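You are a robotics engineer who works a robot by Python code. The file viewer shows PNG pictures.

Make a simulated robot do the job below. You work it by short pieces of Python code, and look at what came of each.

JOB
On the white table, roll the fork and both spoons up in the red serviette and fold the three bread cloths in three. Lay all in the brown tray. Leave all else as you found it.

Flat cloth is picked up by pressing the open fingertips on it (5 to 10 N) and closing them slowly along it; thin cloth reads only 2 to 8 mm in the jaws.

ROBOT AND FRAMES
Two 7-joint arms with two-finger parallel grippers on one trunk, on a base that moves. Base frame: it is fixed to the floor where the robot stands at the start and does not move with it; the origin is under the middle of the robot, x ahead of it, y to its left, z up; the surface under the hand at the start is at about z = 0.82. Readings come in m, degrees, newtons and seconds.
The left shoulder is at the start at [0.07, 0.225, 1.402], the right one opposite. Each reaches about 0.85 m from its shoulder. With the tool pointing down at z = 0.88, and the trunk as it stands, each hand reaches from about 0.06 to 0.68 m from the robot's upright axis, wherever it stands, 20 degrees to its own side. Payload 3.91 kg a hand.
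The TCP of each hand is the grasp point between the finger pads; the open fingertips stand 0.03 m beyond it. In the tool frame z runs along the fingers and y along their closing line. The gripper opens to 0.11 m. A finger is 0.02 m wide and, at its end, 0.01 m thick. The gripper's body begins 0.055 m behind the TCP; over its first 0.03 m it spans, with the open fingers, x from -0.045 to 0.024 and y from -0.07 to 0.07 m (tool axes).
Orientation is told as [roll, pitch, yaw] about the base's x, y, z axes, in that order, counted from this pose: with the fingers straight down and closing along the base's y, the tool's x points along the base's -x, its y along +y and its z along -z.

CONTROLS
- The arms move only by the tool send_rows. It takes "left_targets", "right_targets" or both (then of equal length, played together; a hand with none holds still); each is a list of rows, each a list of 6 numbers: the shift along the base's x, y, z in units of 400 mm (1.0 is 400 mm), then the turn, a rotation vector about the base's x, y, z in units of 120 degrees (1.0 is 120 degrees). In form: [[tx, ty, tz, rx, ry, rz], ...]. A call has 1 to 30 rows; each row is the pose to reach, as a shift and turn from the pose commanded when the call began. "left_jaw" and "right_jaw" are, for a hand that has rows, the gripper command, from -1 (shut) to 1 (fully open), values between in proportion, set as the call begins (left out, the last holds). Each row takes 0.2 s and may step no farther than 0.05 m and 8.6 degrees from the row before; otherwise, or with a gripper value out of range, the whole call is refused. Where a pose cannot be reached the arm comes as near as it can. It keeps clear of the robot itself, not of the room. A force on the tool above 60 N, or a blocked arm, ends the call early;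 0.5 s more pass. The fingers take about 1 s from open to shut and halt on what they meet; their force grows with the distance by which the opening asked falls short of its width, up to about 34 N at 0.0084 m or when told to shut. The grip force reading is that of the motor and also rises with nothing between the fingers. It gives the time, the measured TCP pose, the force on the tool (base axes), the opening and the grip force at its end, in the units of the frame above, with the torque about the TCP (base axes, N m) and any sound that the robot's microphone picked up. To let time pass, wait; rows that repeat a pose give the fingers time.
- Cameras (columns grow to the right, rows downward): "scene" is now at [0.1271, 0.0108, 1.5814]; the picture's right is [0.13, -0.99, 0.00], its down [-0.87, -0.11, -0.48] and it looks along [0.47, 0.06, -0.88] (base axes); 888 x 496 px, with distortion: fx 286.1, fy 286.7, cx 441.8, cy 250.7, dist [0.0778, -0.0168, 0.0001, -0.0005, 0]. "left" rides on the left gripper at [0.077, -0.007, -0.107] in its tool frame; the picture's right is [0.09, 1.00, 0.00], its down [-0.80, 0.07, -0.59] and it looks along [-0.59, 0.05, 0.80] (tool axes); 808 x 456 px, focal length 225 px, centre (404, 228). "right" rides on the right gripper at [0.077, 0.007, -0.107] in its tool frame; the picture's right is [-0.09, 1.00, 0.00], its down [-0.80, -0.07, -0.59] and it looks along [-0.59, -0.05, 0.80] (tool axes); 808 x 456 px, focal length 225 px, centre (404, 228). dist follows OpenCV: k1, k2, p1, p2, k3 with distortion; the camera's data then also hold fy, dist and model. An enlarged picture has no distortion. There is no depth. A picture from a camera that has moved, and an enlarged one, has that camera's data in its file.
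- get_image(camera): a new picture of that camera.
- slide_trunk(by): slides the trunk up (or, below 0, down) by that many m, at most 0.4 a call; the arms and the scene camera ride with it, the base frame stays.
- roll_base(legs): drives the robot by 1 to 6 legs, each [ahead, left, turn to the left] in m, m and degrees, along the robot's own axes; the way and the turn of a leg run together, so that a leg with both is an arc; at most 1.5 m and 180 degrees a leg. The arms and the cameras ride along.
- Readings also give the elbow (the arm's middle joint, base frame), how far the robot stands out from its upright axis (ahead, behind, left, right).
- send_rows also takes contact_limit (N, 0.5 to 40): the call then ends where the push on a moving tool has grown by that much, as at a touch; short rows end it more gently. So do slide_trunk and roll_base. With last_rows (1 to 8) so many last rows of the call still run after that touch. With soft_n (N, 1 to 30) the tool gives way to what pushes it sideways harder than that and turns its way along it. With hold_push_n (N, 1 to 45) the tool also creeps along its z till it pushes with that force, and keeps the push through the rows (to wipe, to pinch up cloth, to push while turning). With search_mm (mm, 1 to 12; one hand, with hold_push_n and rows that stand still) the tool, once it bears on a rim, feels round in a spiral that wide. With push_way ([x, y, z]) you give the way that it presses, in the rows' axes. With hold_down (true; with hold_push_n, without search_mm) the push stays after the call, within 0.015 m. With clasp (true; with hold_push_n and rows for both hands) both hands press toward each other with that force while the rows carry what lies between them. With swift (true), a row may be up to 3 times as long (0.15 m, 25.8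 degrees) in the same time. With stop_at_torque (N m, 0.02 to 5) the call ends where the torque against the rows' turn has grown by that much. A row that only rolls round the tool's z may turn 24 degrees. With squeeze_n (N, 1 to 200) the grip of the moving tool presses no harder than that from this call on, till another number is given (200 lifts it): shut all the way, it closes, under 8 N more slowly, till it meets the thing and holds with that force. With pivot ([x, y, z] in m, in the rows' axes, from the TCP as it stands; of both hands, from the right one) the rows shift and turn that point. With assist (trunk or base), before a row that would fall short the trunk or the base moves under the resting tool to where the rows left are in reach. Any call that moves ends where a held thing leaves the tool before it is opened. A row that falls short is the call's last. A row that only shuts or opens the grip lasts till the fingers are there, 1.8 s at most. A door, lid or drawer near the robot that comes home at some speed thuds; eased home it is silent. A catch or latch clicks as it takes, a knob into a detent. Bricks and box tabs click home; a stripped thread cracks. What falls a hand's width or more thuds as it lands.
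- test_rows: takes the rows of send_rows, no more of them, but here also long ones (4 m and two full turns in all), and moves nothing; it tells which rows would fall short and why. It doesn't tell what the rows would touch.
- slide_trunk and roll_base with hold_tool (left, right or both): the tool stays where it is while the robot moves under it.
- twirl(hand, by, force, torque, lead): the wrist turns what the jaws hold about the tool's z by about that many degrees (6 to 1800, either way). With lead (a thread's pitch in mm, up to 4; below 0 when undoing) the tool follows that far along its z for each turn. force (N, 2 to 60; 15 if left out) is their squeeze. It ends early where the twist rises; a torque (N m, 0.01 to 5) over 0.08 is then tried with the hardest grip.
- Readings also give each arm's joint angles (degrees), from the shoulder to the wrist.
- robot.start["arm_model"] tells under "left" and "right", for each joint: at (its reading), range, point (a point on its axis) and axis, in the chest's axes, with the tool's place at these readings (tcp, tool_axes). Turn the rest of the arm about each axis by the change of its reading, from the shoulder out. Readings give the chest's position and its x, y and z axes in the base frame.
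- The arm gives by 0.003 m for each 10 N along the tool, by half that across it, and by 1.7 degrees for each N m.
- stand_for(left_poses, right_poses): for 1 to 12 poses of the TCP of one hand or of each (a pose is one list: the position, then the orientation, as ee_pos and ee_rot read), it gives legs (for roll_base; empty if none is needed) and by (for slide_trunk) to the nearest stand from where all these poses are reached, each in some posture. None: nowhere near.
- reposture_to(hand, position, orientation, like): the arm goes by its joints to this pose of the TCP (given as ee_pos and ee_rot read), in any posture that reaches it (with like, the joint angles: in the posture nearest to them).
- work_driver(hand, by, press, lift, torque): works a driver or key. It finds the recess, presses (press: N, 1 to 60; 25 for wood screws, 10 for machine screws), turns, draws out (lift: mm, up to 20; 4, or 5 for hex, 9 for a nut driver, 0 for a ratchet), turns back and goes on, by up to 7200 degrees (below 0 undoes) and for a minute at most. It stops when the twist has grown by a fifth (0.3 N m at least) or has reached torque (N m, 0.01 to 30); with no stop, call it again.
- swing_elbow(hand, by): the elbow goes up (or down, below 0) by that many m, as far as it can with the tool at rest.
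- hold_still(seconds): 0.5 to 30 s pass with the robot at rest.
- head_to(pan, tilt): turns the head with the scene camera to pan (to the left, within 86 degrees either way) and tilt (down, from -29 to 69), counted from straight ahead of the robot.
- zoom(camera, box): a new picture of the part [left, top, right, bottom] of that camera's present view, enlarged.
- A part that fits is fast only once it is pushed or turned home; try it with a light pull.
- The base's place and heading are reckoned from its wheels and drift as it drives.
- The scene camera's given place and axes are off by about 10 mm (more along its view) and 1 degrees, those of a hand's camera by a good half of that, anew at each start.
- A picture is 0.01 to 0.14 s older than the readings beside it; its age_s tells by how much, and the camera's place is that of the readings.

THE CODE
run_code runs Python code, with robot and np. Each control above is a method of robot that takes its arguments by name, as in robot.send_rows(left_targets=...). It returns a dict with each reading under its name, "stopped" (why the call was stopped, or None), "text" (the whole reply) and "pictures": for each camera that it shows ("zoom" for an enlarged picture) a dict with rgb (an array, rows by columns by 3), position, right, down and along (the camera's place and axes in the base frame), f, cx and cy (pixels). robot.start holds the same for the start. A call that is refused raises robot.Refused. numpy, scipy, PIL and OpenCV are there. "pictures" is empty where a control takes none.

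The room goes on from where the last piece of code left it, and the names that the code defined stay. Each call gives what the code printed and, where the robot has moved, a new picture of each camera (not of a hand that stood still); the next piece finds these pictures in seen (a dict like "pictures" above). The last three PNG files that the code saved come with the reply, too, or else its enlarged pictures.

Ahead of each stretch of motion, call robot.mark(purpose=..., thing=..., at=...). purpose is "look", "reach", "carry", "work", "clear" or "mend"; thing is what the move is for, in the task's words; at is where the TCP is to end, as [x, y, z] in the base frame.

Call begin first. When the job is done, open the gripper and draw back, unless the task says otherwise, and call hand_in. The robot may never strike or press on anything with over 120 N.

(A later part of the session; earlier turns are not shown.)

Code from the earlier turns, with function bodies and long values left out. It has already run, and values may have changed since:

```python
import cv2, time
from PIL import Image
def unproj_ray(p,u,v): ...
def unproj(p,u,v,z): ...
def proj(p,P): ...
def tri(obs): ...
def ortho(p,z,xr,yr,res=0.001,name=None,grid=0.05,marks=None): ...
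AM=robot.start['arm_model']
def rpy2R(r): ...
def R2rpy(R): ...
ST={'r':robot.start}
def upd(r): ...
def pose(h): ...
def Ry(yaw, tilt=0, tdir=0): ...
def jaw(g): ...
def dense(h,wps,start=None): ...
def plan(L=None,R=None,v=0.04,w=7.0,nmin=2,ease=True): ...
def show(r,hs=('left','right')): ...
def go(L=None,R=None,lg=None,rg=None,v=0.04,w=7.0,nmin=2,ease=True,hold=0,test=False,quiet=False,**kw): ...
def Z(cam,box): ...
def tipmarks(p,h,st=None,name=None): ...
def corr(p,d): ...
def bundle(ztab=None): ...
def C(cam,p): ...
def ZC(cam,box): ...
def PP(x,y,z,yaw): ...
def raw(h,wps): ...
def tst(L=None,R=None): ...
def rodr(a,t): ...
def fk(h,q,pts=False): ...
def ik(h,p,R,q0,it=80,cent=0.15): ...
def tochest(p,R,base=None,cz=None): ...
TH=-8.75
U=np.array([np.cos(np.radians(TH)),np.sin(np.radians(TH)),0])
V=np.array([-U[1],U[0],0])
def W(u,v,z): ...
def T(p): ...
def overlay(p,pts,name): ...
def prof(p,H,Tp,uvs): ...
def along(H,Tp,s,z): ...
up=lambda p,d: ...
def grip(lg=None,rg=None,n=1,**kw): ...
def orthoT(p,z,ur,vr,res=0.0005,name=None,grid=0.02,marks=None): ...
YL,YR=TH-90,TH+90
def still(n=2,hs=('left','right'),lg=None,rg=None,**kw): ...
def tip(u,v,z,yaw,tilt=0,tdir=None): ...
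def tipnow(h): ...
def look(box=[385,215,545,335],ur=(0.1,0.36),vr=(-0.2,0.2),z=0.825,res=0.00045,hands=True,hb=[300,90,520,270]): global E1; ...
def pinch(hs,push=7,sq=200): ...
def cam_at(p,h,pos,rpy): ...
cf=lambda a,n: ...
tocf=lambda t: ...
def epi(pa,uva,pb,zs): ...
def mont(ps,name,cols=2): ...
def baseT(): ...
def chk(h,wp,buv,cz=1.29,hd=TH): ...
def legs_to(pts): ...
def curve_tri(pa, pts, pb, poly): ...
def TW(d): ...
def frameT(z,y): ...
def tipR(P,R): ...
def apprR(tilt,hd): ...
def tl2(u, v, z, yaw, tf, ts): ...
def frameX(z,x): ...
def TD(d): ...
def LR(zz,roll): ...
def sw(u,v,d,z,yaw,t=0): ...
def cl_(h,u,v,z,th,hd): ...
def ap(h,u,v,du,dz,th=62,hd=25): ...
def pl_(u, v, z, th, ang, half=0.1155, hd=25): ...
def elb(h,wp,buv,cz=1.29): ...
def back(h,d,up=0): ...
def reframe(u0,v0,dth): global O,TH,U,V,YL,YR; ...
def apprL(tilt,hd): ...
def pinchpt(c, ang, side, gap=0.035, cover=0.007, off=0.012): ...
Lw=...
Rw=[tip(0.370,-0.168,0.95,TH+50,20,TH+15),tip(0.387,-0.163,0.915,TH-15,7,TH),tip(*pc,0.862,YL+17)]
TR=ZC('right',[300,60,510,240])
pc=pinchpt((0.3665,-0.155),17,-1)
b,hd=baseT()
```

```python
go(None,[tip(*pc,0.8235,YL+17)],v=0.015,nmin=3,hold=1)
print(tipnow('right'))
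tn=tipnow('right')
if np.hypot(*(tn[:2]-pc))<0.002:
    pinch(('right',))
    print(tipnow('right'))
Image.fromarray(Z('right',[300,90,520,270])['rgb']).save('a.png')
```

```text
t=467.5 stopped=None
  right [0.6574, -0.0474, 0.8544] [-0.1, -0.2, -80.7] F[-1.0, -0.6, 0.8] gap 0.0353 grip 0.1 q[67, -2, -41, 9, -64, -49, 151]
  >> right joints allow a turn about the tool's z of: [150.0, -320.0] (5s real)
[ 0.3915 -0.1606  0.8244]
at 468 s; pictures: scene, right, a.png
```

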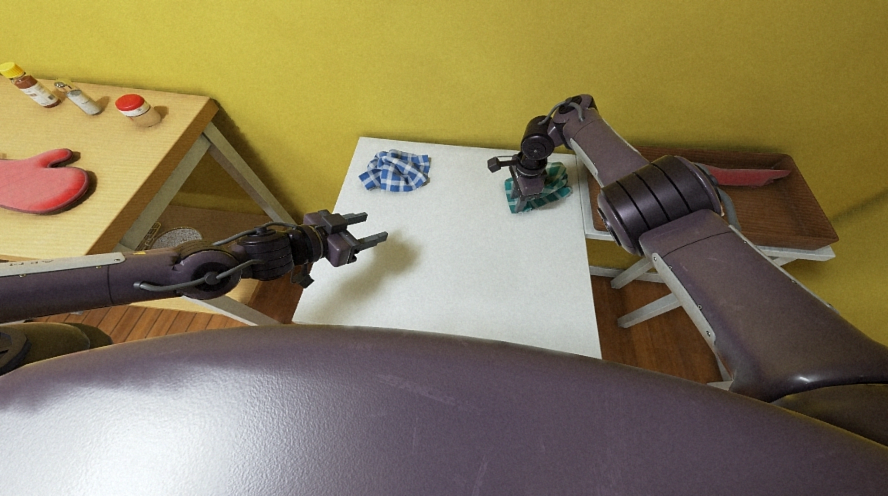

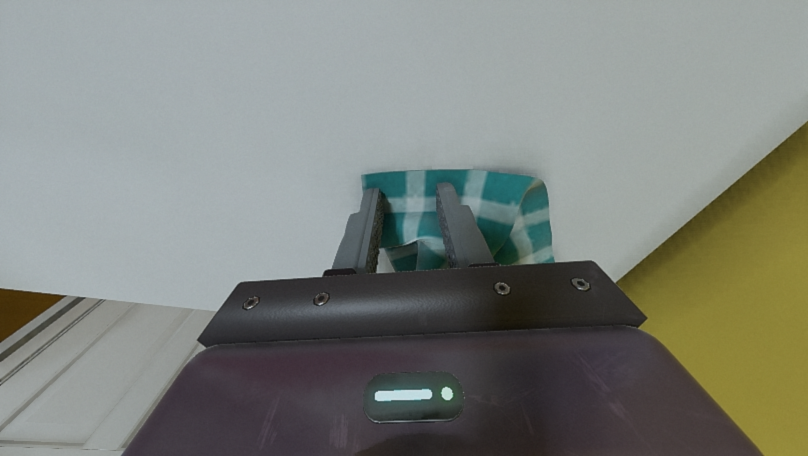

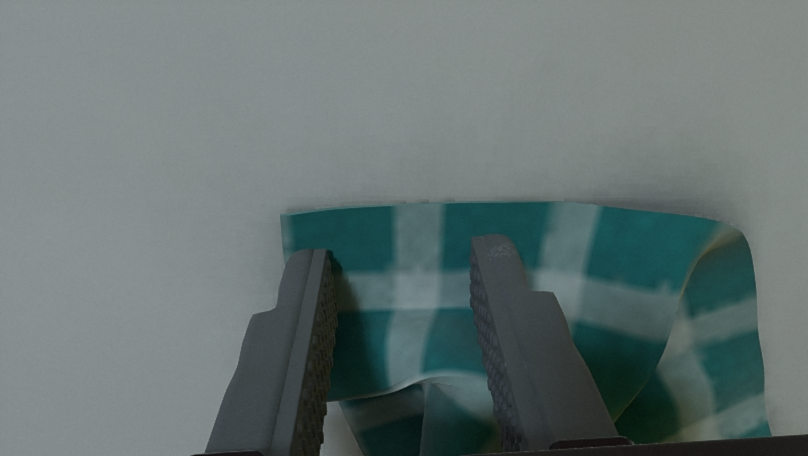

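```python
pinch(('right',))
print(tipnow('right'))
Image.fromarray(Z('right',[300,90,520,270])['rgb']).save('a.png')
```

```text
t=468.3 stopped=None
  right [0.6569, -0.0472, 0.8522] [0.0, -0.2, -80.7] F[1.4, 0.9, 6.3] gap 0.0353 grip 0.1 q[67, -2, -40, 8, -63, -49, 149]
t=469.7 stopped=None
  right [0.6577, -0.0465, 0.8522] [0.1, -0.1, -80.6] F[1.9, -1.0, 7.6] gap 0.0023 grip 33.7 q[67, -2, -40, 8, -63, -49, 149]
[ 0.3918 -0.1596  0.8222]
at 470 s; pictures: scene, right, a.png
```

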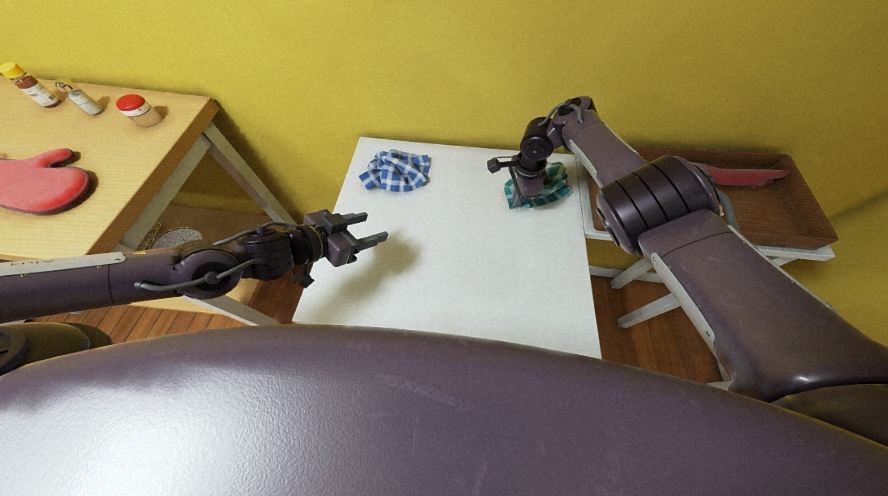

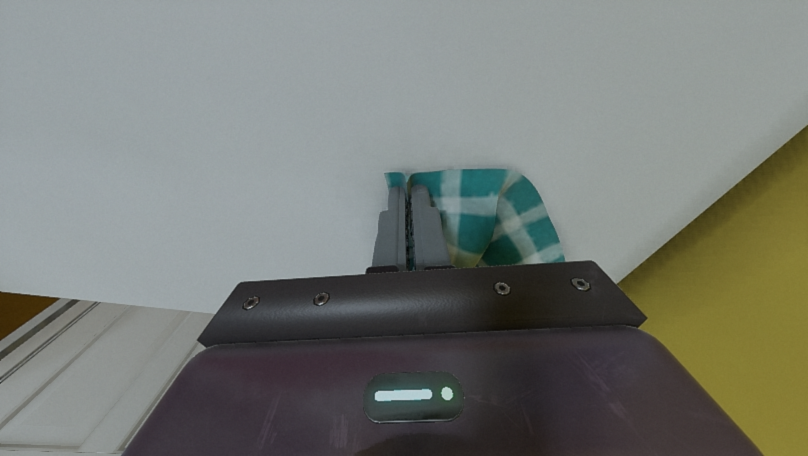

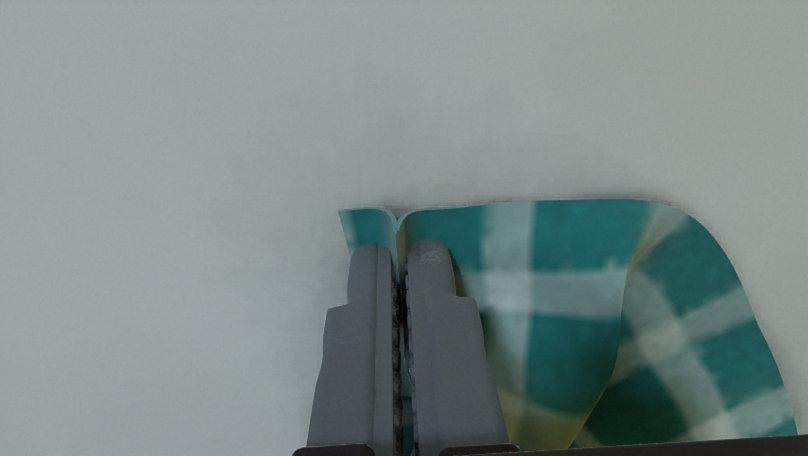

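```python
Rw=[tip(0.385,-0.158,0.87,YL+25),tip(0.35,-0.135,0.98,TH-25,6,TH),tip(0.31,-0.10,1.09,TH+30,14,TH),tip(0.28,-0.07,1.17,YR,20,TH)]
t_=tst(None,Rw)
if 'every row' in t_['text']:
    robot.mark(purpose='work',thing='teal bread cloth',at=Rw[-1][0].tolist())
    go(None,Rw,v=0.035,w=8.2)
    print(tipnow('right'))
    HS=ZC('scene',[400,60,640,300]);Image.fromarray(HS['rgb']).save('a.png')
    HL=C('left',robot.get_image(camera='left')['pictures']['left']);Image.fromarray(HL['rgb']).save('b.png')
```

```text
right hand would fall short: row 3, 4 (row 3: the arm would meet the robot's body; short by 0.087 m and 39.0 degrees; another posture of the arm reaches the last pose; with assist the robot looks for a place from which the rows are in reach)
at 470 s; pictures: scene
```

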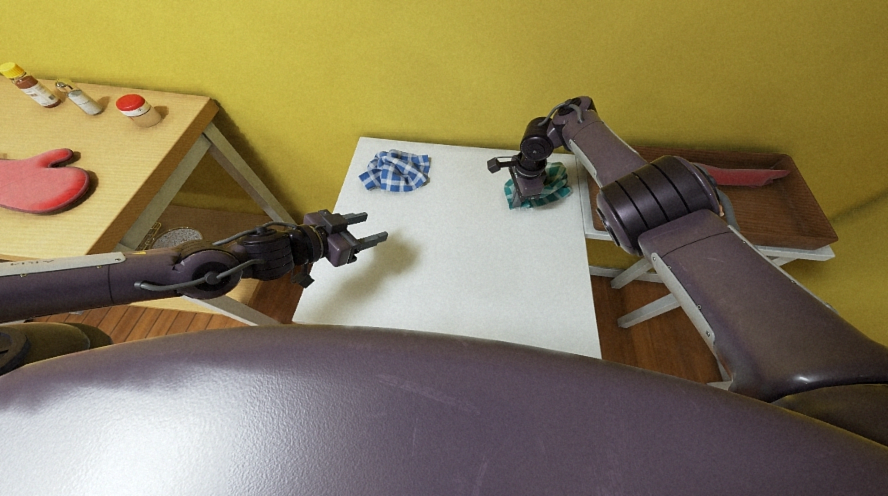

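```python
cands={
'a':[tip(0.38,-0.158,0.87,YL+30),tip(0.35,-0.14,0.95,TH-10,15,TH),tip(0.32,-0.11,1.04,TH+55,25,TH),tip(0.28,-0.07,1.17,YR,25,TH)],
'b':[tip(0.38,-0.158,0.87,YL+30),tip(0.35,-0.14,0.97,TH-25,20,TH),tip(0.32,-0.11,1.08,TH+35,32,TH),tip(0.28,-0.07,1.17,YR,30,TH)],
'c':[tip(0.38,-0.158,0.87,YL+30),tip(0.35,-0.14,0.97,TH-25,18,TH+30),tip(0.32,-0.11,1.08,TH+35,28,TH+30),tip(0.28,-0.07,1.17,YR,25,TH+30)],
}
for k,c in cands.items():
    print(k,end=' ');tst(None,c)
```

```text
a right hand would fall short: row 3, 4 (row 3: the arm would meet the robot's body; short by 0.066 m and 44.0 degrees; another posture of the arm reaches the last pose; with assist the robot looks for a place from which the rows are in reach)
b right hand would fall short: row 3, 4 (row 3: the arm would meet the robot's body; short by 0.044 m and 23.0 degrees; another posture of the arm reaches the last pose; with assist the robot looks for a place from which the rows are in reach)
c right hand would fall short: row 3, 4 (row 3: the arm would meet the robot's body; short by 0.1 m and 53.0 degrees; another posture of the arm reaches the last pose; with assist the robot looks for a place from which the rows are in reach)
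at 470 s; pictures: scene
```

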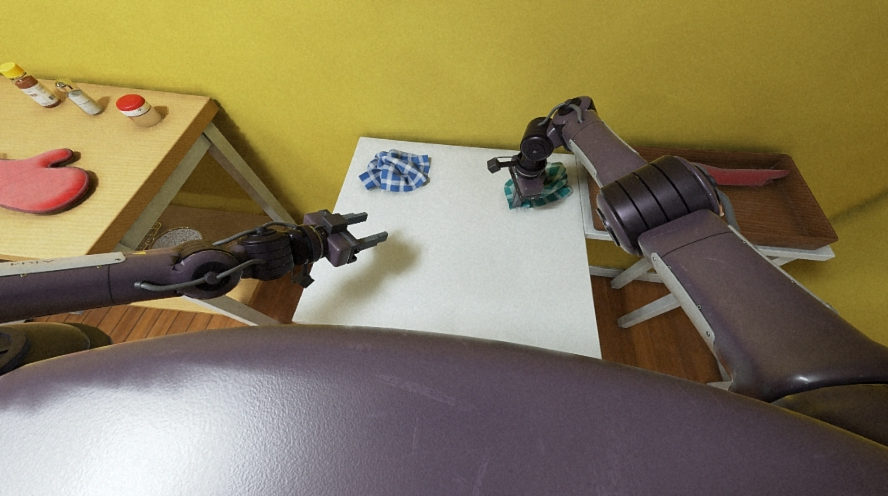

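```python
cands={
'd':[tip(0.38,-0.16,0.87,YL+30),tip(0.34,-0.17,0.97,TH-25,8,TH),tip(0.30,-0.17,1.08,TH+35,15,TH),tip(0.28,-0.15,1.17,YR,20,TH)],
'e':[tip(0.37,-0.16,0.86,YL+40),tip(0.31,-0.16,0.90,TH,0,TH),tip(0.27,-0.14,0.98,TH+70,5,TH),tip(0.28,-0.07,1.17,YR,20,TH)],
'f':[tip(0.385,-0.16,0.88,YL+20),tip(0.35,-0.15,1.02,YL+30,10,TH),tip(0.31,-0.12,1.14,YL+60,25,TH),tip(0.28,-0.07,1.17,TH+20,25,TH),tip(0.28,-0.07,1.17,YR,20,TH)],
'g':[tip(0.385,-0.16,0.88,YL+40),tip(0.37,-0.16,0.92,TH+10,10,TH),tip(0.36,-0.15,0.97,YR,20,TH),tip(0.28,-0.07,1.17,YR,20,TH)],
}
for k,c in cands.items():
    print(k,end=' ');tst(None,c)
print(ST['r']['right_elbow'],T(ST['r']['right_elbow']),AM['right']['range'])
```

```text
d right hand would fall short: row 3, 4 (row 3: the arm would meet the robot's body; short by 0.088 m and 46.0 degrees; another posture of the arm reaches the last pose; with assist the robot looks for a place from which the rows are in reach)
e every row is in reach
f right hand would fall short: row 3, 4, 5 (row 3: joint 6 at its end (1 is at the shoulder); short by 0.099 m and 25.0 degrees; another posture of the arm reaches the last pose; with assist the robot looks for a place from which the rows are in reach)
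g right hand would fall short: row 3, 4 (row 3: the arm would meet the robot's body; short by 0.042 m and 66.0 degrees; another posture of the arm reaches the last pose; with assist the robot looks for a place from which the rows are in reach)
[0.365, -0.085, 1.192] [ 0.1068 -0.2366  1.192 ] [[-66.0, 170.0], [-23.0, 147.0], [-147.0, 147.0], [2.0, 144.0], [-84.0, 84.0], [-115.0, 115.0], [-172.0, 172.0]]
at 470 s; pictures: scene
```

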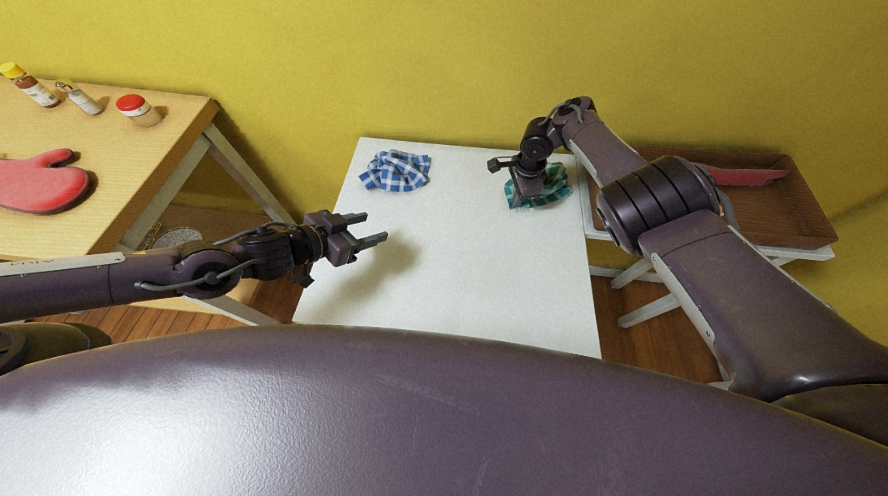

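```python
Rw=cands['e']
t_=go(None,Rw,v=0.035,w=8.2,test=True)
if 'every row' in t_['text']:
    robot.mark(purpose='work',thing='teal bread cloth',at=Rw[-1][0].tolist())
    go(None,Rw,v=0.035,w=8.2)
    print(tipnow('right'))
    HS=ZC('scene',[400,60,640,300]);Image.fromarray(HS['rgb']).save('a.png')
    HL=C('left',robot.get_image(camera='left')['pictures']['left']);Image.fromarray(HL['rgb']).save('b.png')
```

```text
25 rows: every row is in reach
t=476.0 stopped=None
  right [0.5476, 0.0578, 1.1952] [-20.1, 0.1, 82.4] F[1.8, -1.4, 0.1] gap 0.0023 grip 33.9 q[133, 17, -113, 101, -70, 18, 83]
  >> right joints allow a turn about the tool's z of: [90.0, -270.0] (28s real)
[ 0.279  -0.0708  1.167 ]
at 477 s; pictures: scene, right, a.png, b.png
```

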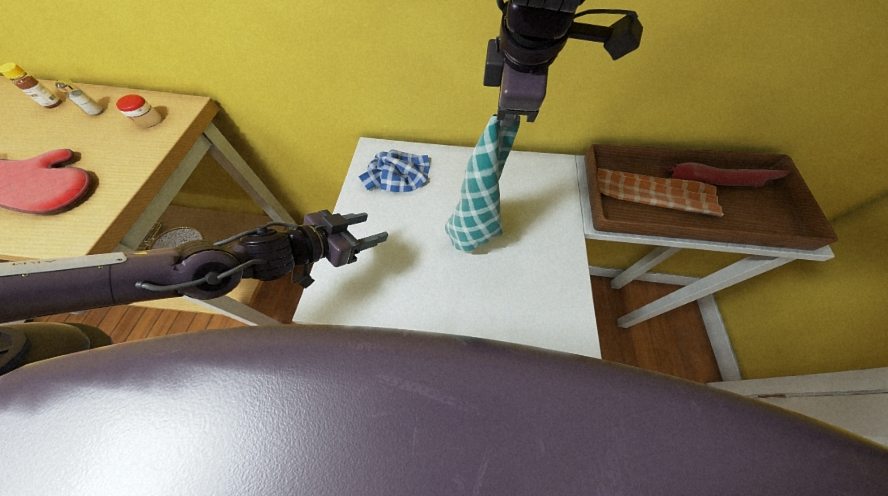

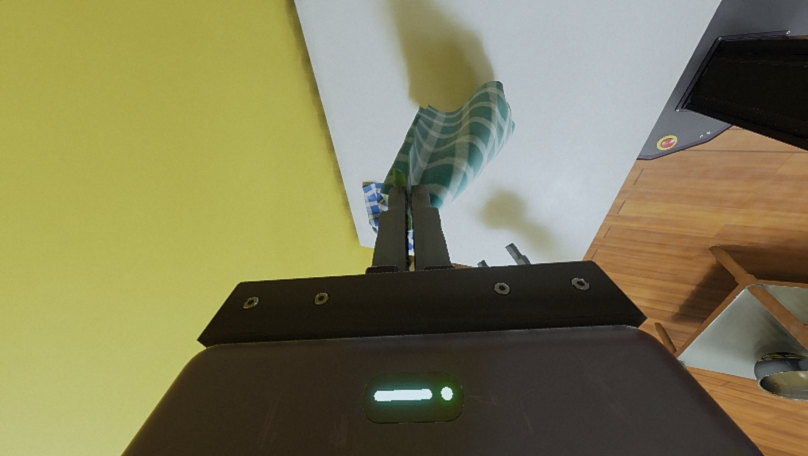

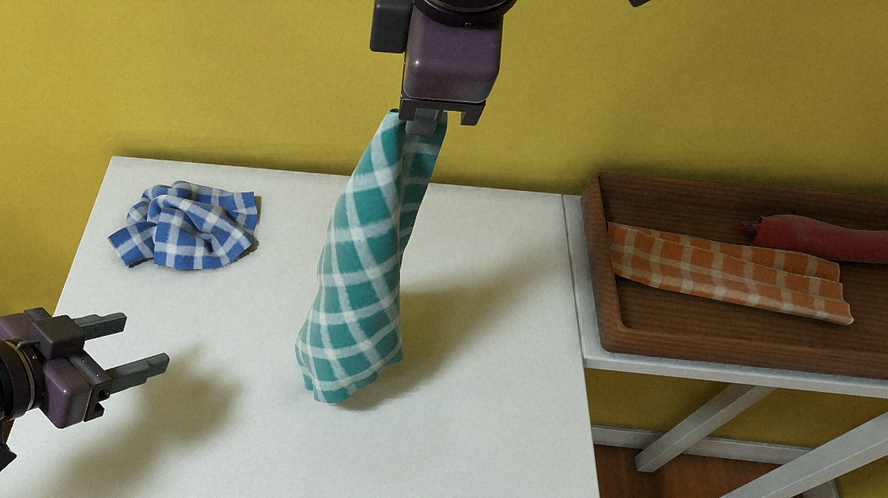

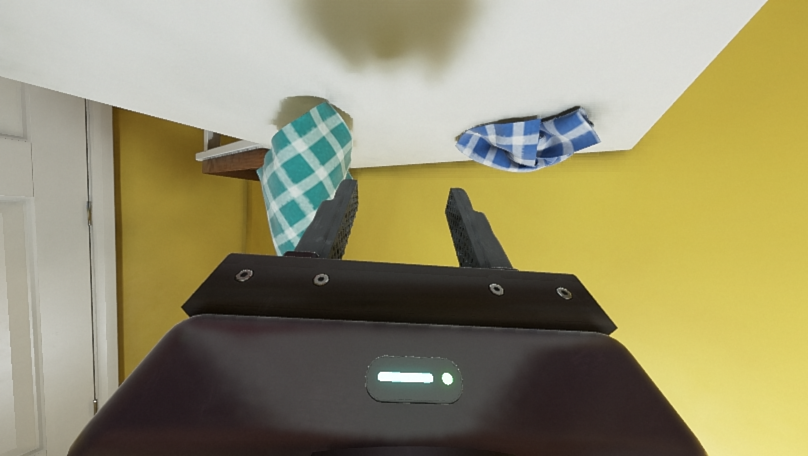

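```python
HS=ZC('scene',[410,105,570,265]);HR=ZC('right',[350,65,550,215]);HL=ZC('left',[220,80,400,265])
for n,p in (('a',HS),('b',HR),('c',HL)):
    im=cv2.convertScaleAbs(p['rgb'],alpha=1.25);Image.fromarray(im).save(n+'.png')
```

```text
at 481 s; pictures: a.png, b.png, c.png
```

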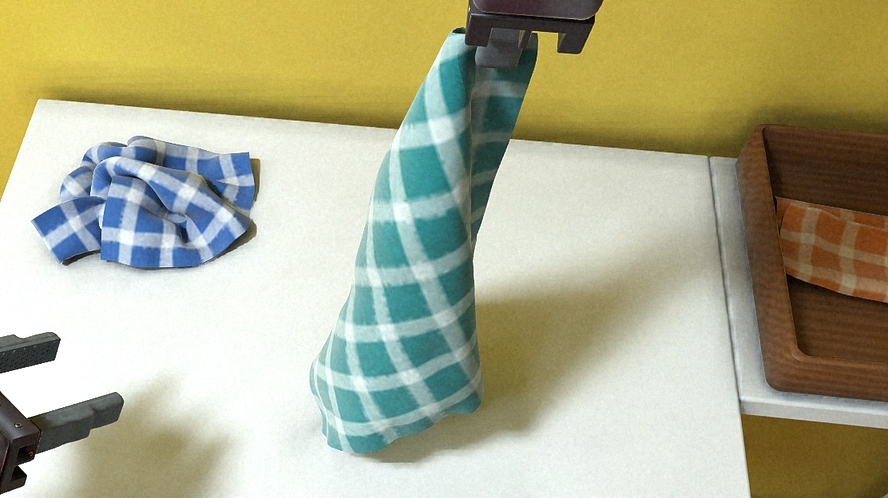

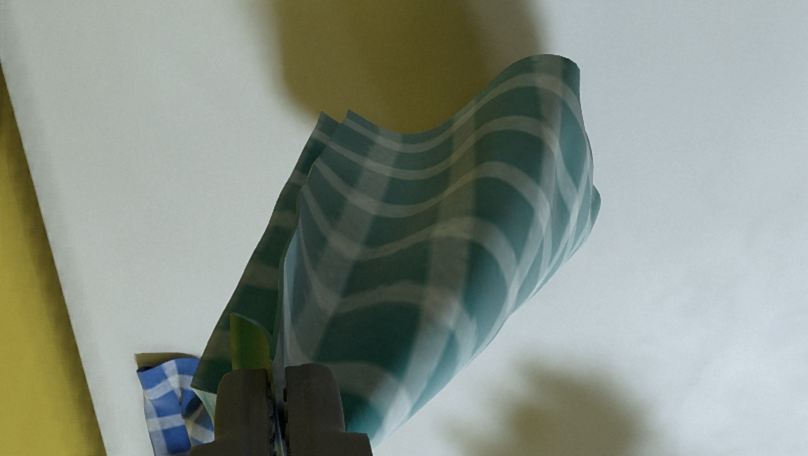

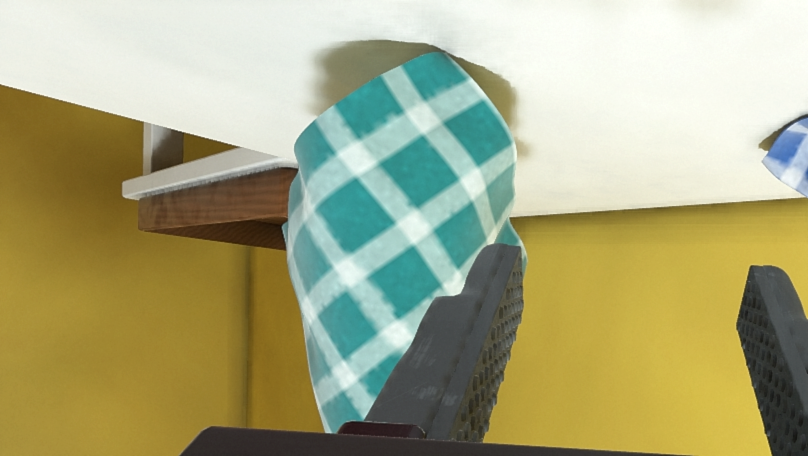

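```python
for uv in ((322,113),(349,111),(550,55),(600,200),(410,134)):
    print(uv);epi(HR,uv,HL,(0.84,0.87,0.90,0.93));epi(HR,uv,HS,(0.87,0.90))
print('tip',T(tri([(HS,332,447),(HL,445,52)])[0]),tri([(HS,332,447),(HL,445,52)])[1])
HR2=ZC('right',[370,85,470,205]);Image.fromarray(cv2.convertScaleAbs(HR2['rgb'],alpha=2.0)).save('a.png')
HS2=ZC('scene',[470,105,540,175]);Image.fromarray(cv2.convertScaleAbs(HS2['rgb'],alpha=1.4)).save('b.png')
```

```text
(322, 113)
   z 0.84 [ 0.364 -0.082] [501. 166.]
   z 0.87 [ 0.355 -0.086] [486. 204.]
   z 0.9 [ 0.346 -0.09 ] [471. 242.]
   z 0.93 [ 0.337 -0.094] [455. 281.]
   z 0.87 [ 0.355 -0.086] [448. 298.]
   z 0.9 [ 0.346 -0.09 ] [458. 283.]
(349, 111)
   z 0.84 [ 0.347 -0.082] [483. 160.]
   z 0.87 [ 0.339 -0.086] [469. 200.]
   z 0.9 [ 0.331 -0.091] [454. 239.]
   z 0.93 [ 0.324 -0.095] [439. 279.]
   z 0.87 [ 0.339 -0.086] [447. 313.]
   z 0.9 [ 0.331 -0.091] [458. 298.]
(550, 55)
   z 0.84 [ 0.238 -0.104] [314. 113.]
   z 0.87 [ 0.238 -0.107] [310. 165.]
   z 0.9 [ 0.237 -0.11 ] [305. 215.]
   z 0.93 [ 0.237 -0.113] [301. 264.]
   z 0.87 [ 0.238 -0.107] [468. 422.]
   z 0.9 [ 0.237 -0.11 ] [479. 402.]
(600, 200)
   z 0.84 [ 0.201 -0.032] [303.  62.]
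   z 0.87 [ 0.203 -0.04 ] [299. 131.]
   z 0.9 [ 0.205 -0.047] [294. 196.]
   z 0.93 [ 0.207 -0.055] [290. 257.]
   z 0.87 [ 0.203 -0.04 ] [377. 453.]
   z 0.9 [ 0.205 -0.047] [391. 432.]
(410, 134)
   z 0.84 [ 0.31  -0.069] [452. 143.]
   z 0.87 [ 0.305 -0.074] [438. 187.]
   z 0.9 [ 0.3   -0.079] [425. 231.]
   z 0.93 [ 0.294 -0.084] [411. 275.]
   z 0.87 [ 0.305 -0.074] [430. 346.]
   z 0.9 [ 0.3   -0.079] [441. 330.]
tip [ 0.2437 -0.0011  0.8159] [array([ -3. , -12.3]), array([-18.9, -16. ])]
at 481 s; pictures: a.png, b.png
```

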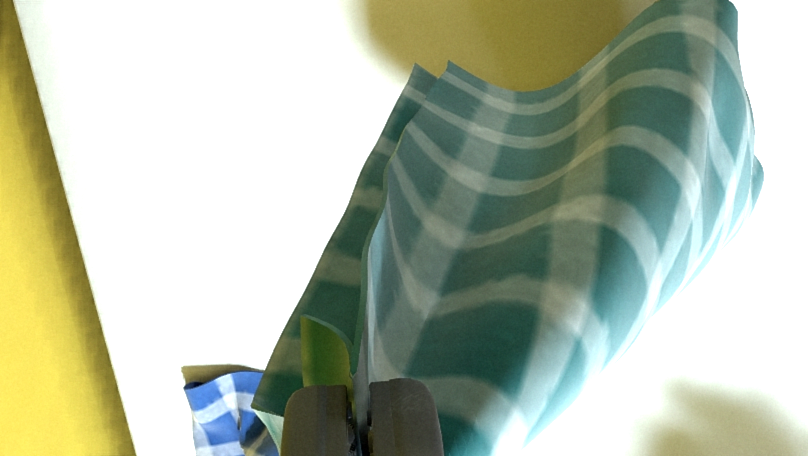

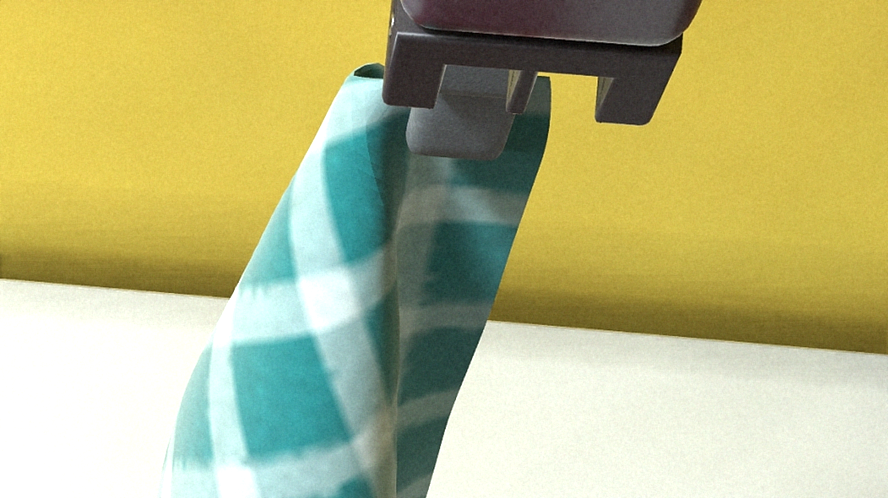

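```python
Rw=[tip(0.295,-0.07,1.19,YR+50,36,TH+8),tip(0.31,-0.07,1.20,YR+105,50,TH+15)]
t_=go(None,Rw,v=0.035,w=8.2,test=True)
b,hd=baseT();print(chk('right',Rw[-1],b,1.295,hd))
```

```text
14 rows: every row is in reach
r e=0.000 a=0.0 margin 17(j5) q=[121, 33, -101, 119, -67, -21, -20]
at 481 s; pictures: scene
```

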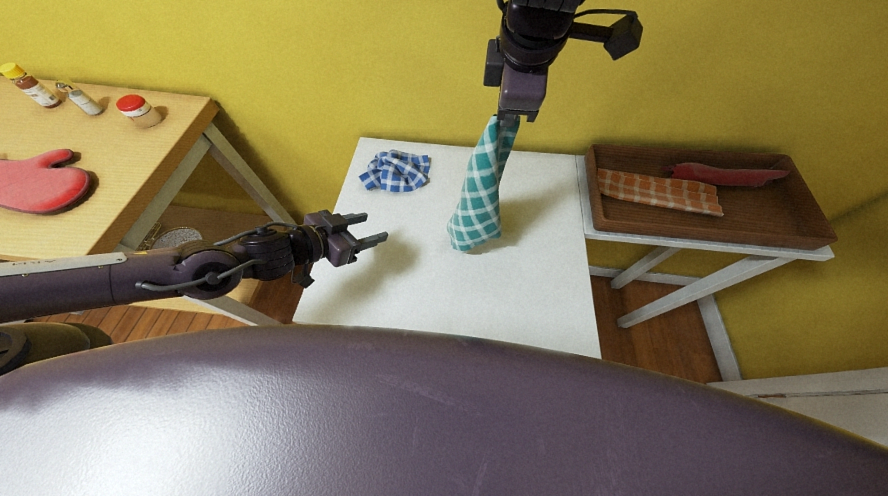

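```python
robot.mark(purpose='work',thing='teal bread cloth',at=Rw[-1][0].tolist())
go(None,Rw,v=0.035,w=8.2)
time.sleep(1.0)
def three(bs,br,bl,al=1.25):
    global HS,HR,HL
    HS=ZC('scene',bs);HR=ZC('right',br);HL=ZC('left',bl)
    for n,p in (('a',HS),('b',HR),('c',HL)):
        Image.fromarray(cv2.convertScaleAbs(p['rgb'],alpha=al)).save(n+'.png')
three([400,80,580,260],[250,100,560,280],[200,80,440,290])
```

```text
t=484.5 stopped=None
  right [0.566, 0.0497, 1.2192] [0.1, 50.1, -172.8] F[1.7, -1.0, 1.4] gap 0.0027 grip 33.5 q[144, 25, -126, 121, -46, -13, -11]
  >> right joints allow a turn about the tool's z of: [190.0, -170.0] (14s real)
at 487 s; pictures: scene, right, a.png, b.png, c.png
```

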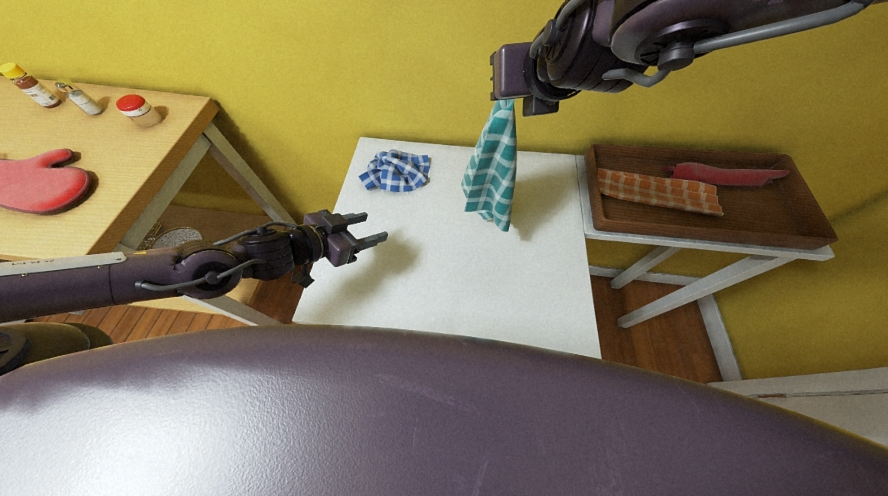

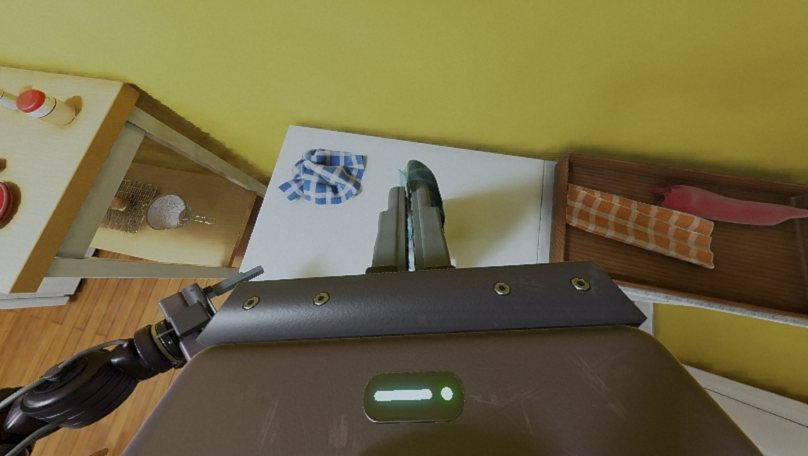

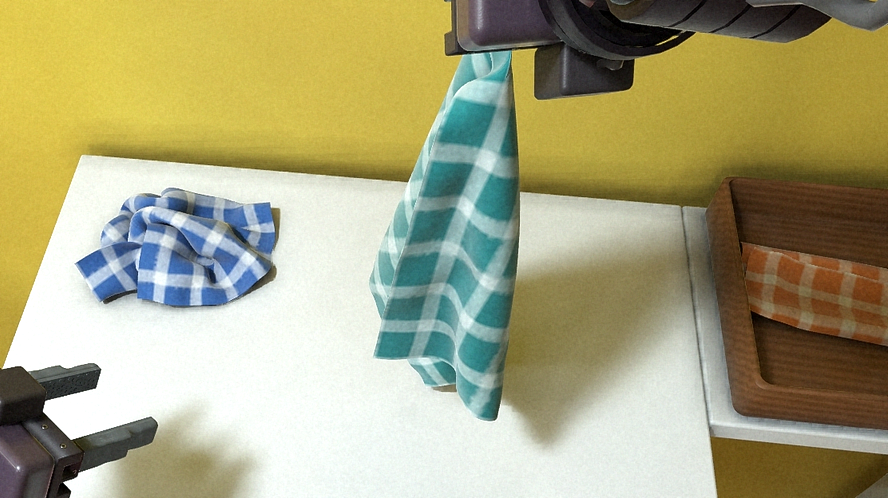

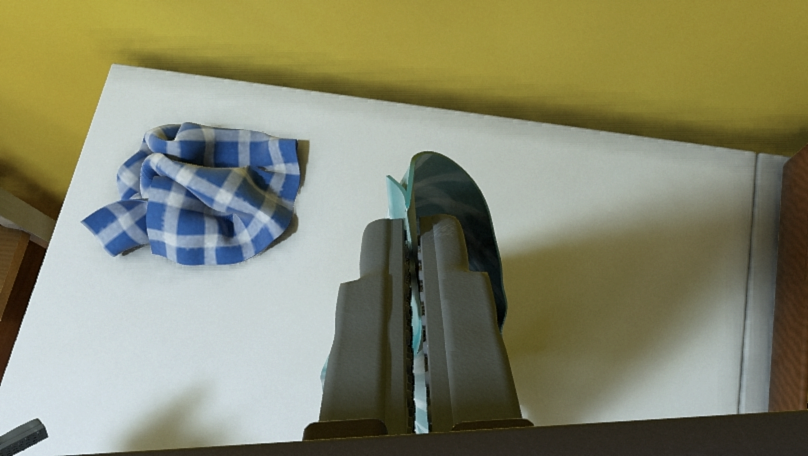

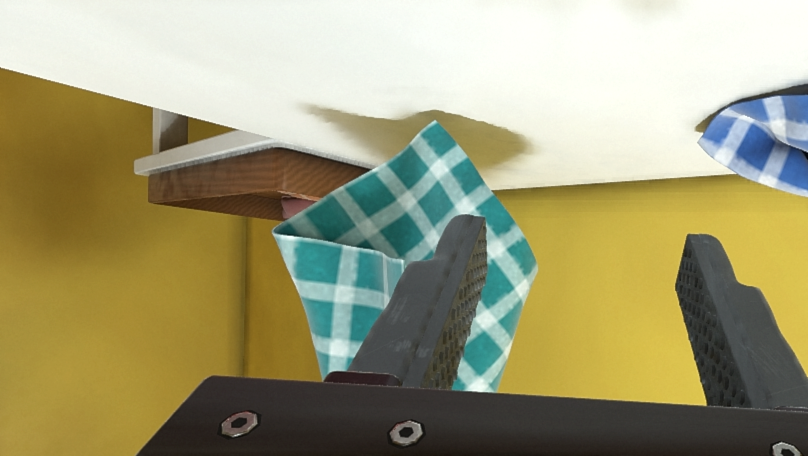

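```python
HS2=ZC('scene',[450,170,530,240]);HL2=ZC('left',[250,150,370,250])
Image.fromarray(cv2.convertScaleAbs(HS2['rgb'],alpha=1.3)).save('a.png');Image.fromarray(cv2.convertScaleAbs(HL2['rgb'],alpha=1.2)).save('b.png')
epi(HS,(374,358),HL2,(0.90,0.92,0.94,0.96,0.98))
```

```text
z 0.9 [ 0.295 -0.021] [537. 101.]
   z 0.92 [ 0.281 -0.021] [496. 156.]
   z 0.94 [ 0.266 -0.021] [453. 215.]
   z 0.96 [ 0.251 -0.021] [406. 278.]
   z 0.98 [ 0.237 -0.021] [357. 345.]
at 488 s; pictures: a.png, b.png
```

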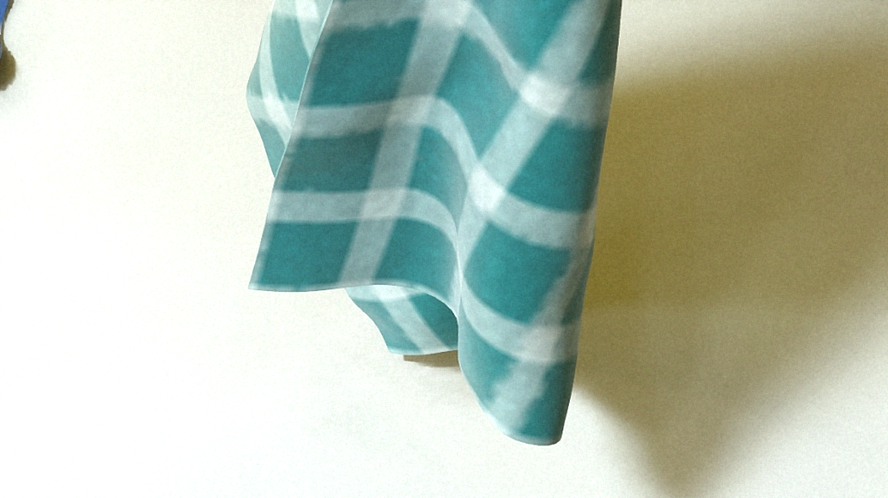

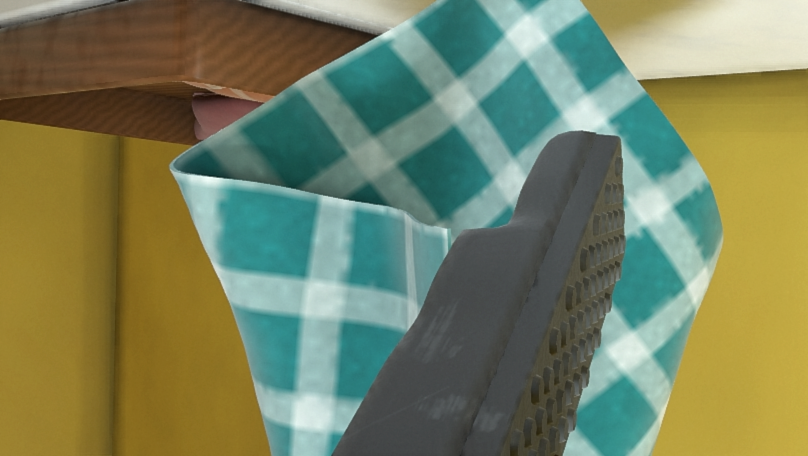

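```python
for a_,b_ in (((249,289),(449,229)),((358,284),(410,211)),((459,325),(335,197)),((545,444),(172,168))):
    X,e=tri([(HS2,*a_),(HL2,*b_)]);print(T(X).round(4),e)
print(T(HL2['position']),T(HS2['position']),tipnow('left'),tipnow('right'))
# hem H1 above the corner: along scene rays, 0.0393 per stripe
for uv in ((272,205),(295,118),(328,10)):
    print(uv,[T(unproj(HS2,*uv,z))[:3].round(3).tolist() for z in (0.97,1.01,1.05)])
```

```text
[ 0.2619 -0.0168  0.9443] [array([-0.4, -1.3]), array([-1.2, -0.7])]
[ 0.2711 -0.0512  0.9393] [array([0.3, 0.6]), array([0.6, 0.5])]
[ 0.2628 -0.0839  0.9357] [array([-0.5, -1.9]), array([-1.7, -1. ])]
[ 0.2244 -0.113   0.9311] [array([-0.1, -0.8]), array([-0.7, -0.3])]
[0.0747 0.2599 0.9494] [-0.1244 -0.0206  1.4723] [0.2004 0.1693 0.9402] [ 0.3103 -0.0705  1.2   ]
(272, 205) [[0.275, -0.021, 0.97], [0.243, -0.021, 1.01], [0.211, -0.021, 1.05]]
(295, 118) [[0.31, -0.025, 0.97], [0.275, -0.025, 1.01], [0.241, -0.025, 1.05]]
(328, 10) [[0.356, -0.032, 0.97], [0.318, -0.031, 1.01], [0.28, -0.03, 1.05]]
at 488 s; pictures: none, as the robot has not moved
```

```python
B=np.array([0.2619,-0.0168,0.9443]);RB=apprL(78,73)
zd=np.array([RB[:,2]@U,RB[:,2]@V,RB[2,2]]);print(zd)
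G=np.array([0.2700,-0.0385,0.9545])
Lw=[tipR((0.225,0.125,0.965),apprL(68,55)),tipR(G-0.065*zd,RB)]
t_=tst(Lw+[tipR(G,RB)],None)
b,hd=baseT();print(chk('left',tipR(G,RB),b,1.295,hd))
# spread pose
SP=(tip(0.16,0.115,1.13,YL,5,TH),tip(0.16,-0.135,1.13,YR,5,TH))
t_=tst(Lw+[tipR(G,RB),tipR((0.24,0.04,1.02),Ry(TH-80,45,TH-60)),SP[0]],None)
```

```text
[ 0.286  -0.9354 -0.2079]
every row is in reach
l e=0.000 a=0.0 margin 49(j4) q=[44, 50, -79, 95, -6, 24, 49]
every row is in reach
at 488 s; pictures: scene
```

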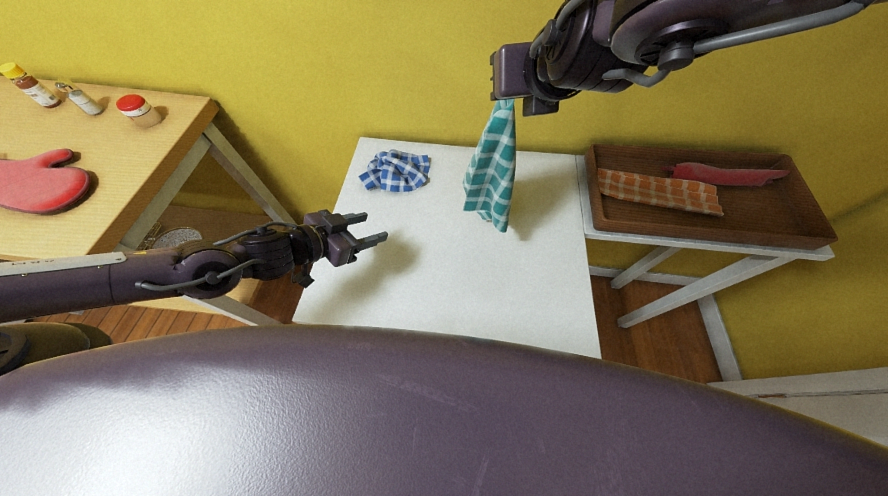

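```python
robot.mark(purpose='reach',thing='teal bread cloth',at=tipR(G,RB)[0].tolist())
Lw=[tipR((0.228,0.10,0.965),apprL(68,56)),tipR(G-0.05*zd,RB)]
go(Lw,None,lg=0.036,v=0.035,w=8)
HS2=ZC('scene',[440,165,540,245]);HL2=ZC('left',[310,100,500,250])
Image.fromarray(cv2.convertScaleAbs(HS2['rgb'],alpha=1.3)).save('a.png');Image.fromarray(cv2.convertScaleAbs(HL2['rgb'],alpha=1.2)).save('b.png')
print(proj(HS2,W(*B)),proj(HL2,W(*B)))
```

```text
t=489.6 stopped=None
  left [0.5404, 0.1665, 0.9714] [-1.1, -78.1, -79.4] F[1.1, 0.3, 0.0] gap 0.0357 grip 0.0 q[59, 58, -100, 100, 8, 28, 58]
  >> left joints allow a turn about the tool's z of: [250.0, -120.0] (5s real)
[[272.3278 285.2208]] [[400.7721 178.8917]]
at 491 s; pictures: scene, left, a.png, b.png
```

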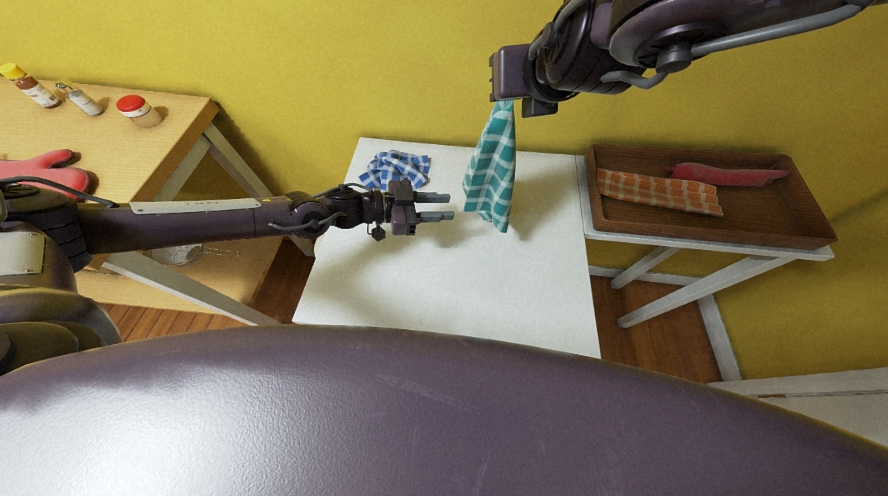

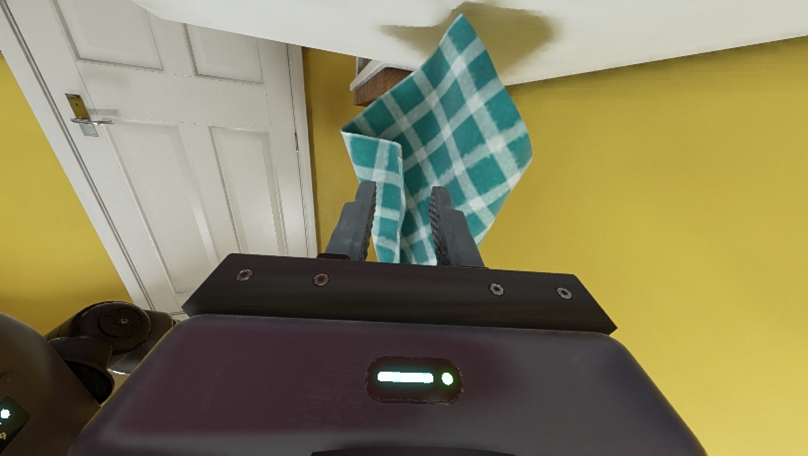

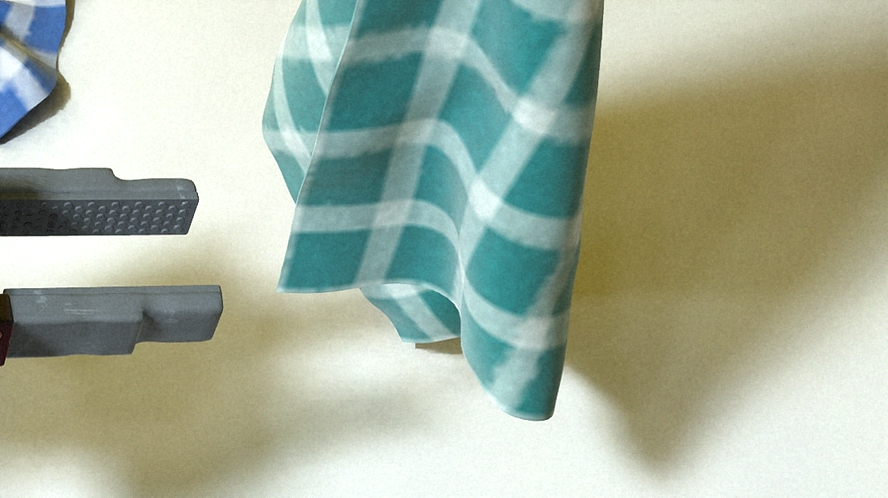

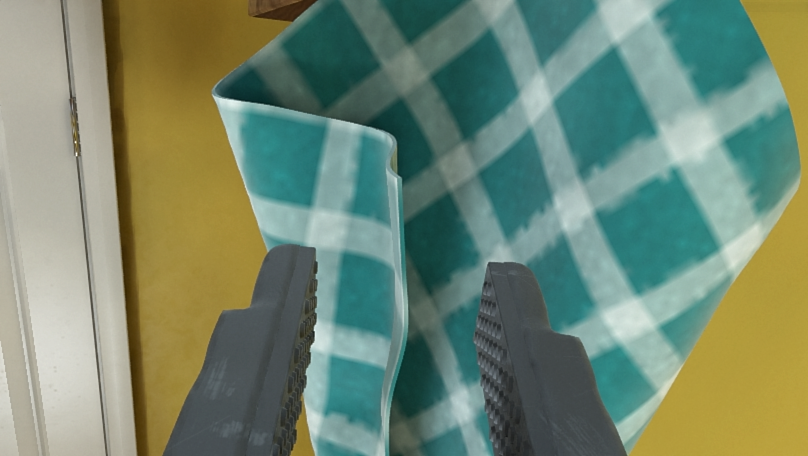

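```python
X,e=tri([(HS2,278,293),(HL2,400,178)]);print(T(X),e)
G2=G+(T(X)-B)
go([tipR(G2,RB)],None,v=0.02)
grip(0,None,squeeze_n=200)
print(tipnow('left'))
HS2=ZC('scene',[440,165,540,245]);HL2=ZC('left',[310,100,500,250])
Image.fromarray(cv2.convertScaleAbs(HS2['rgb'],alpha=1.3)).save('a.png');Image.fromarray(cv2.convertScaleAbs(HL2['rgb'],alpha=1.2)).save('b.png')
```

```text
[ 0.261  -0.0186  0.9435] [array([-1., -4.]), array([-4.5, -3.9])]
t=492.5 stopped=None
  left [0.5472, 0.1182, 0.9598] [1.1, -78.2, -81.4] F[0.7, 1.7, 1.3] gap 0.0357 grip 0.1 q[59, 50, -101, 95, 9, 24, 58]
  >> left joints allow a turn about the tool's z of: [250.0, -170.0] (4s real)
t=493.5 stopped=None
  left [0.5475, 0.1183, 0.9603] [0.9, -77.9, -81.2] F[0.0, 1.6, 0.2] gap 0.0019 grip 34.0 q[59, 50, -101, 95, 9, 23, 58]
[ 0.2693 -0.0389  0.954 ]
at 494 s; pictures: scene, left, a.png, b.png
```

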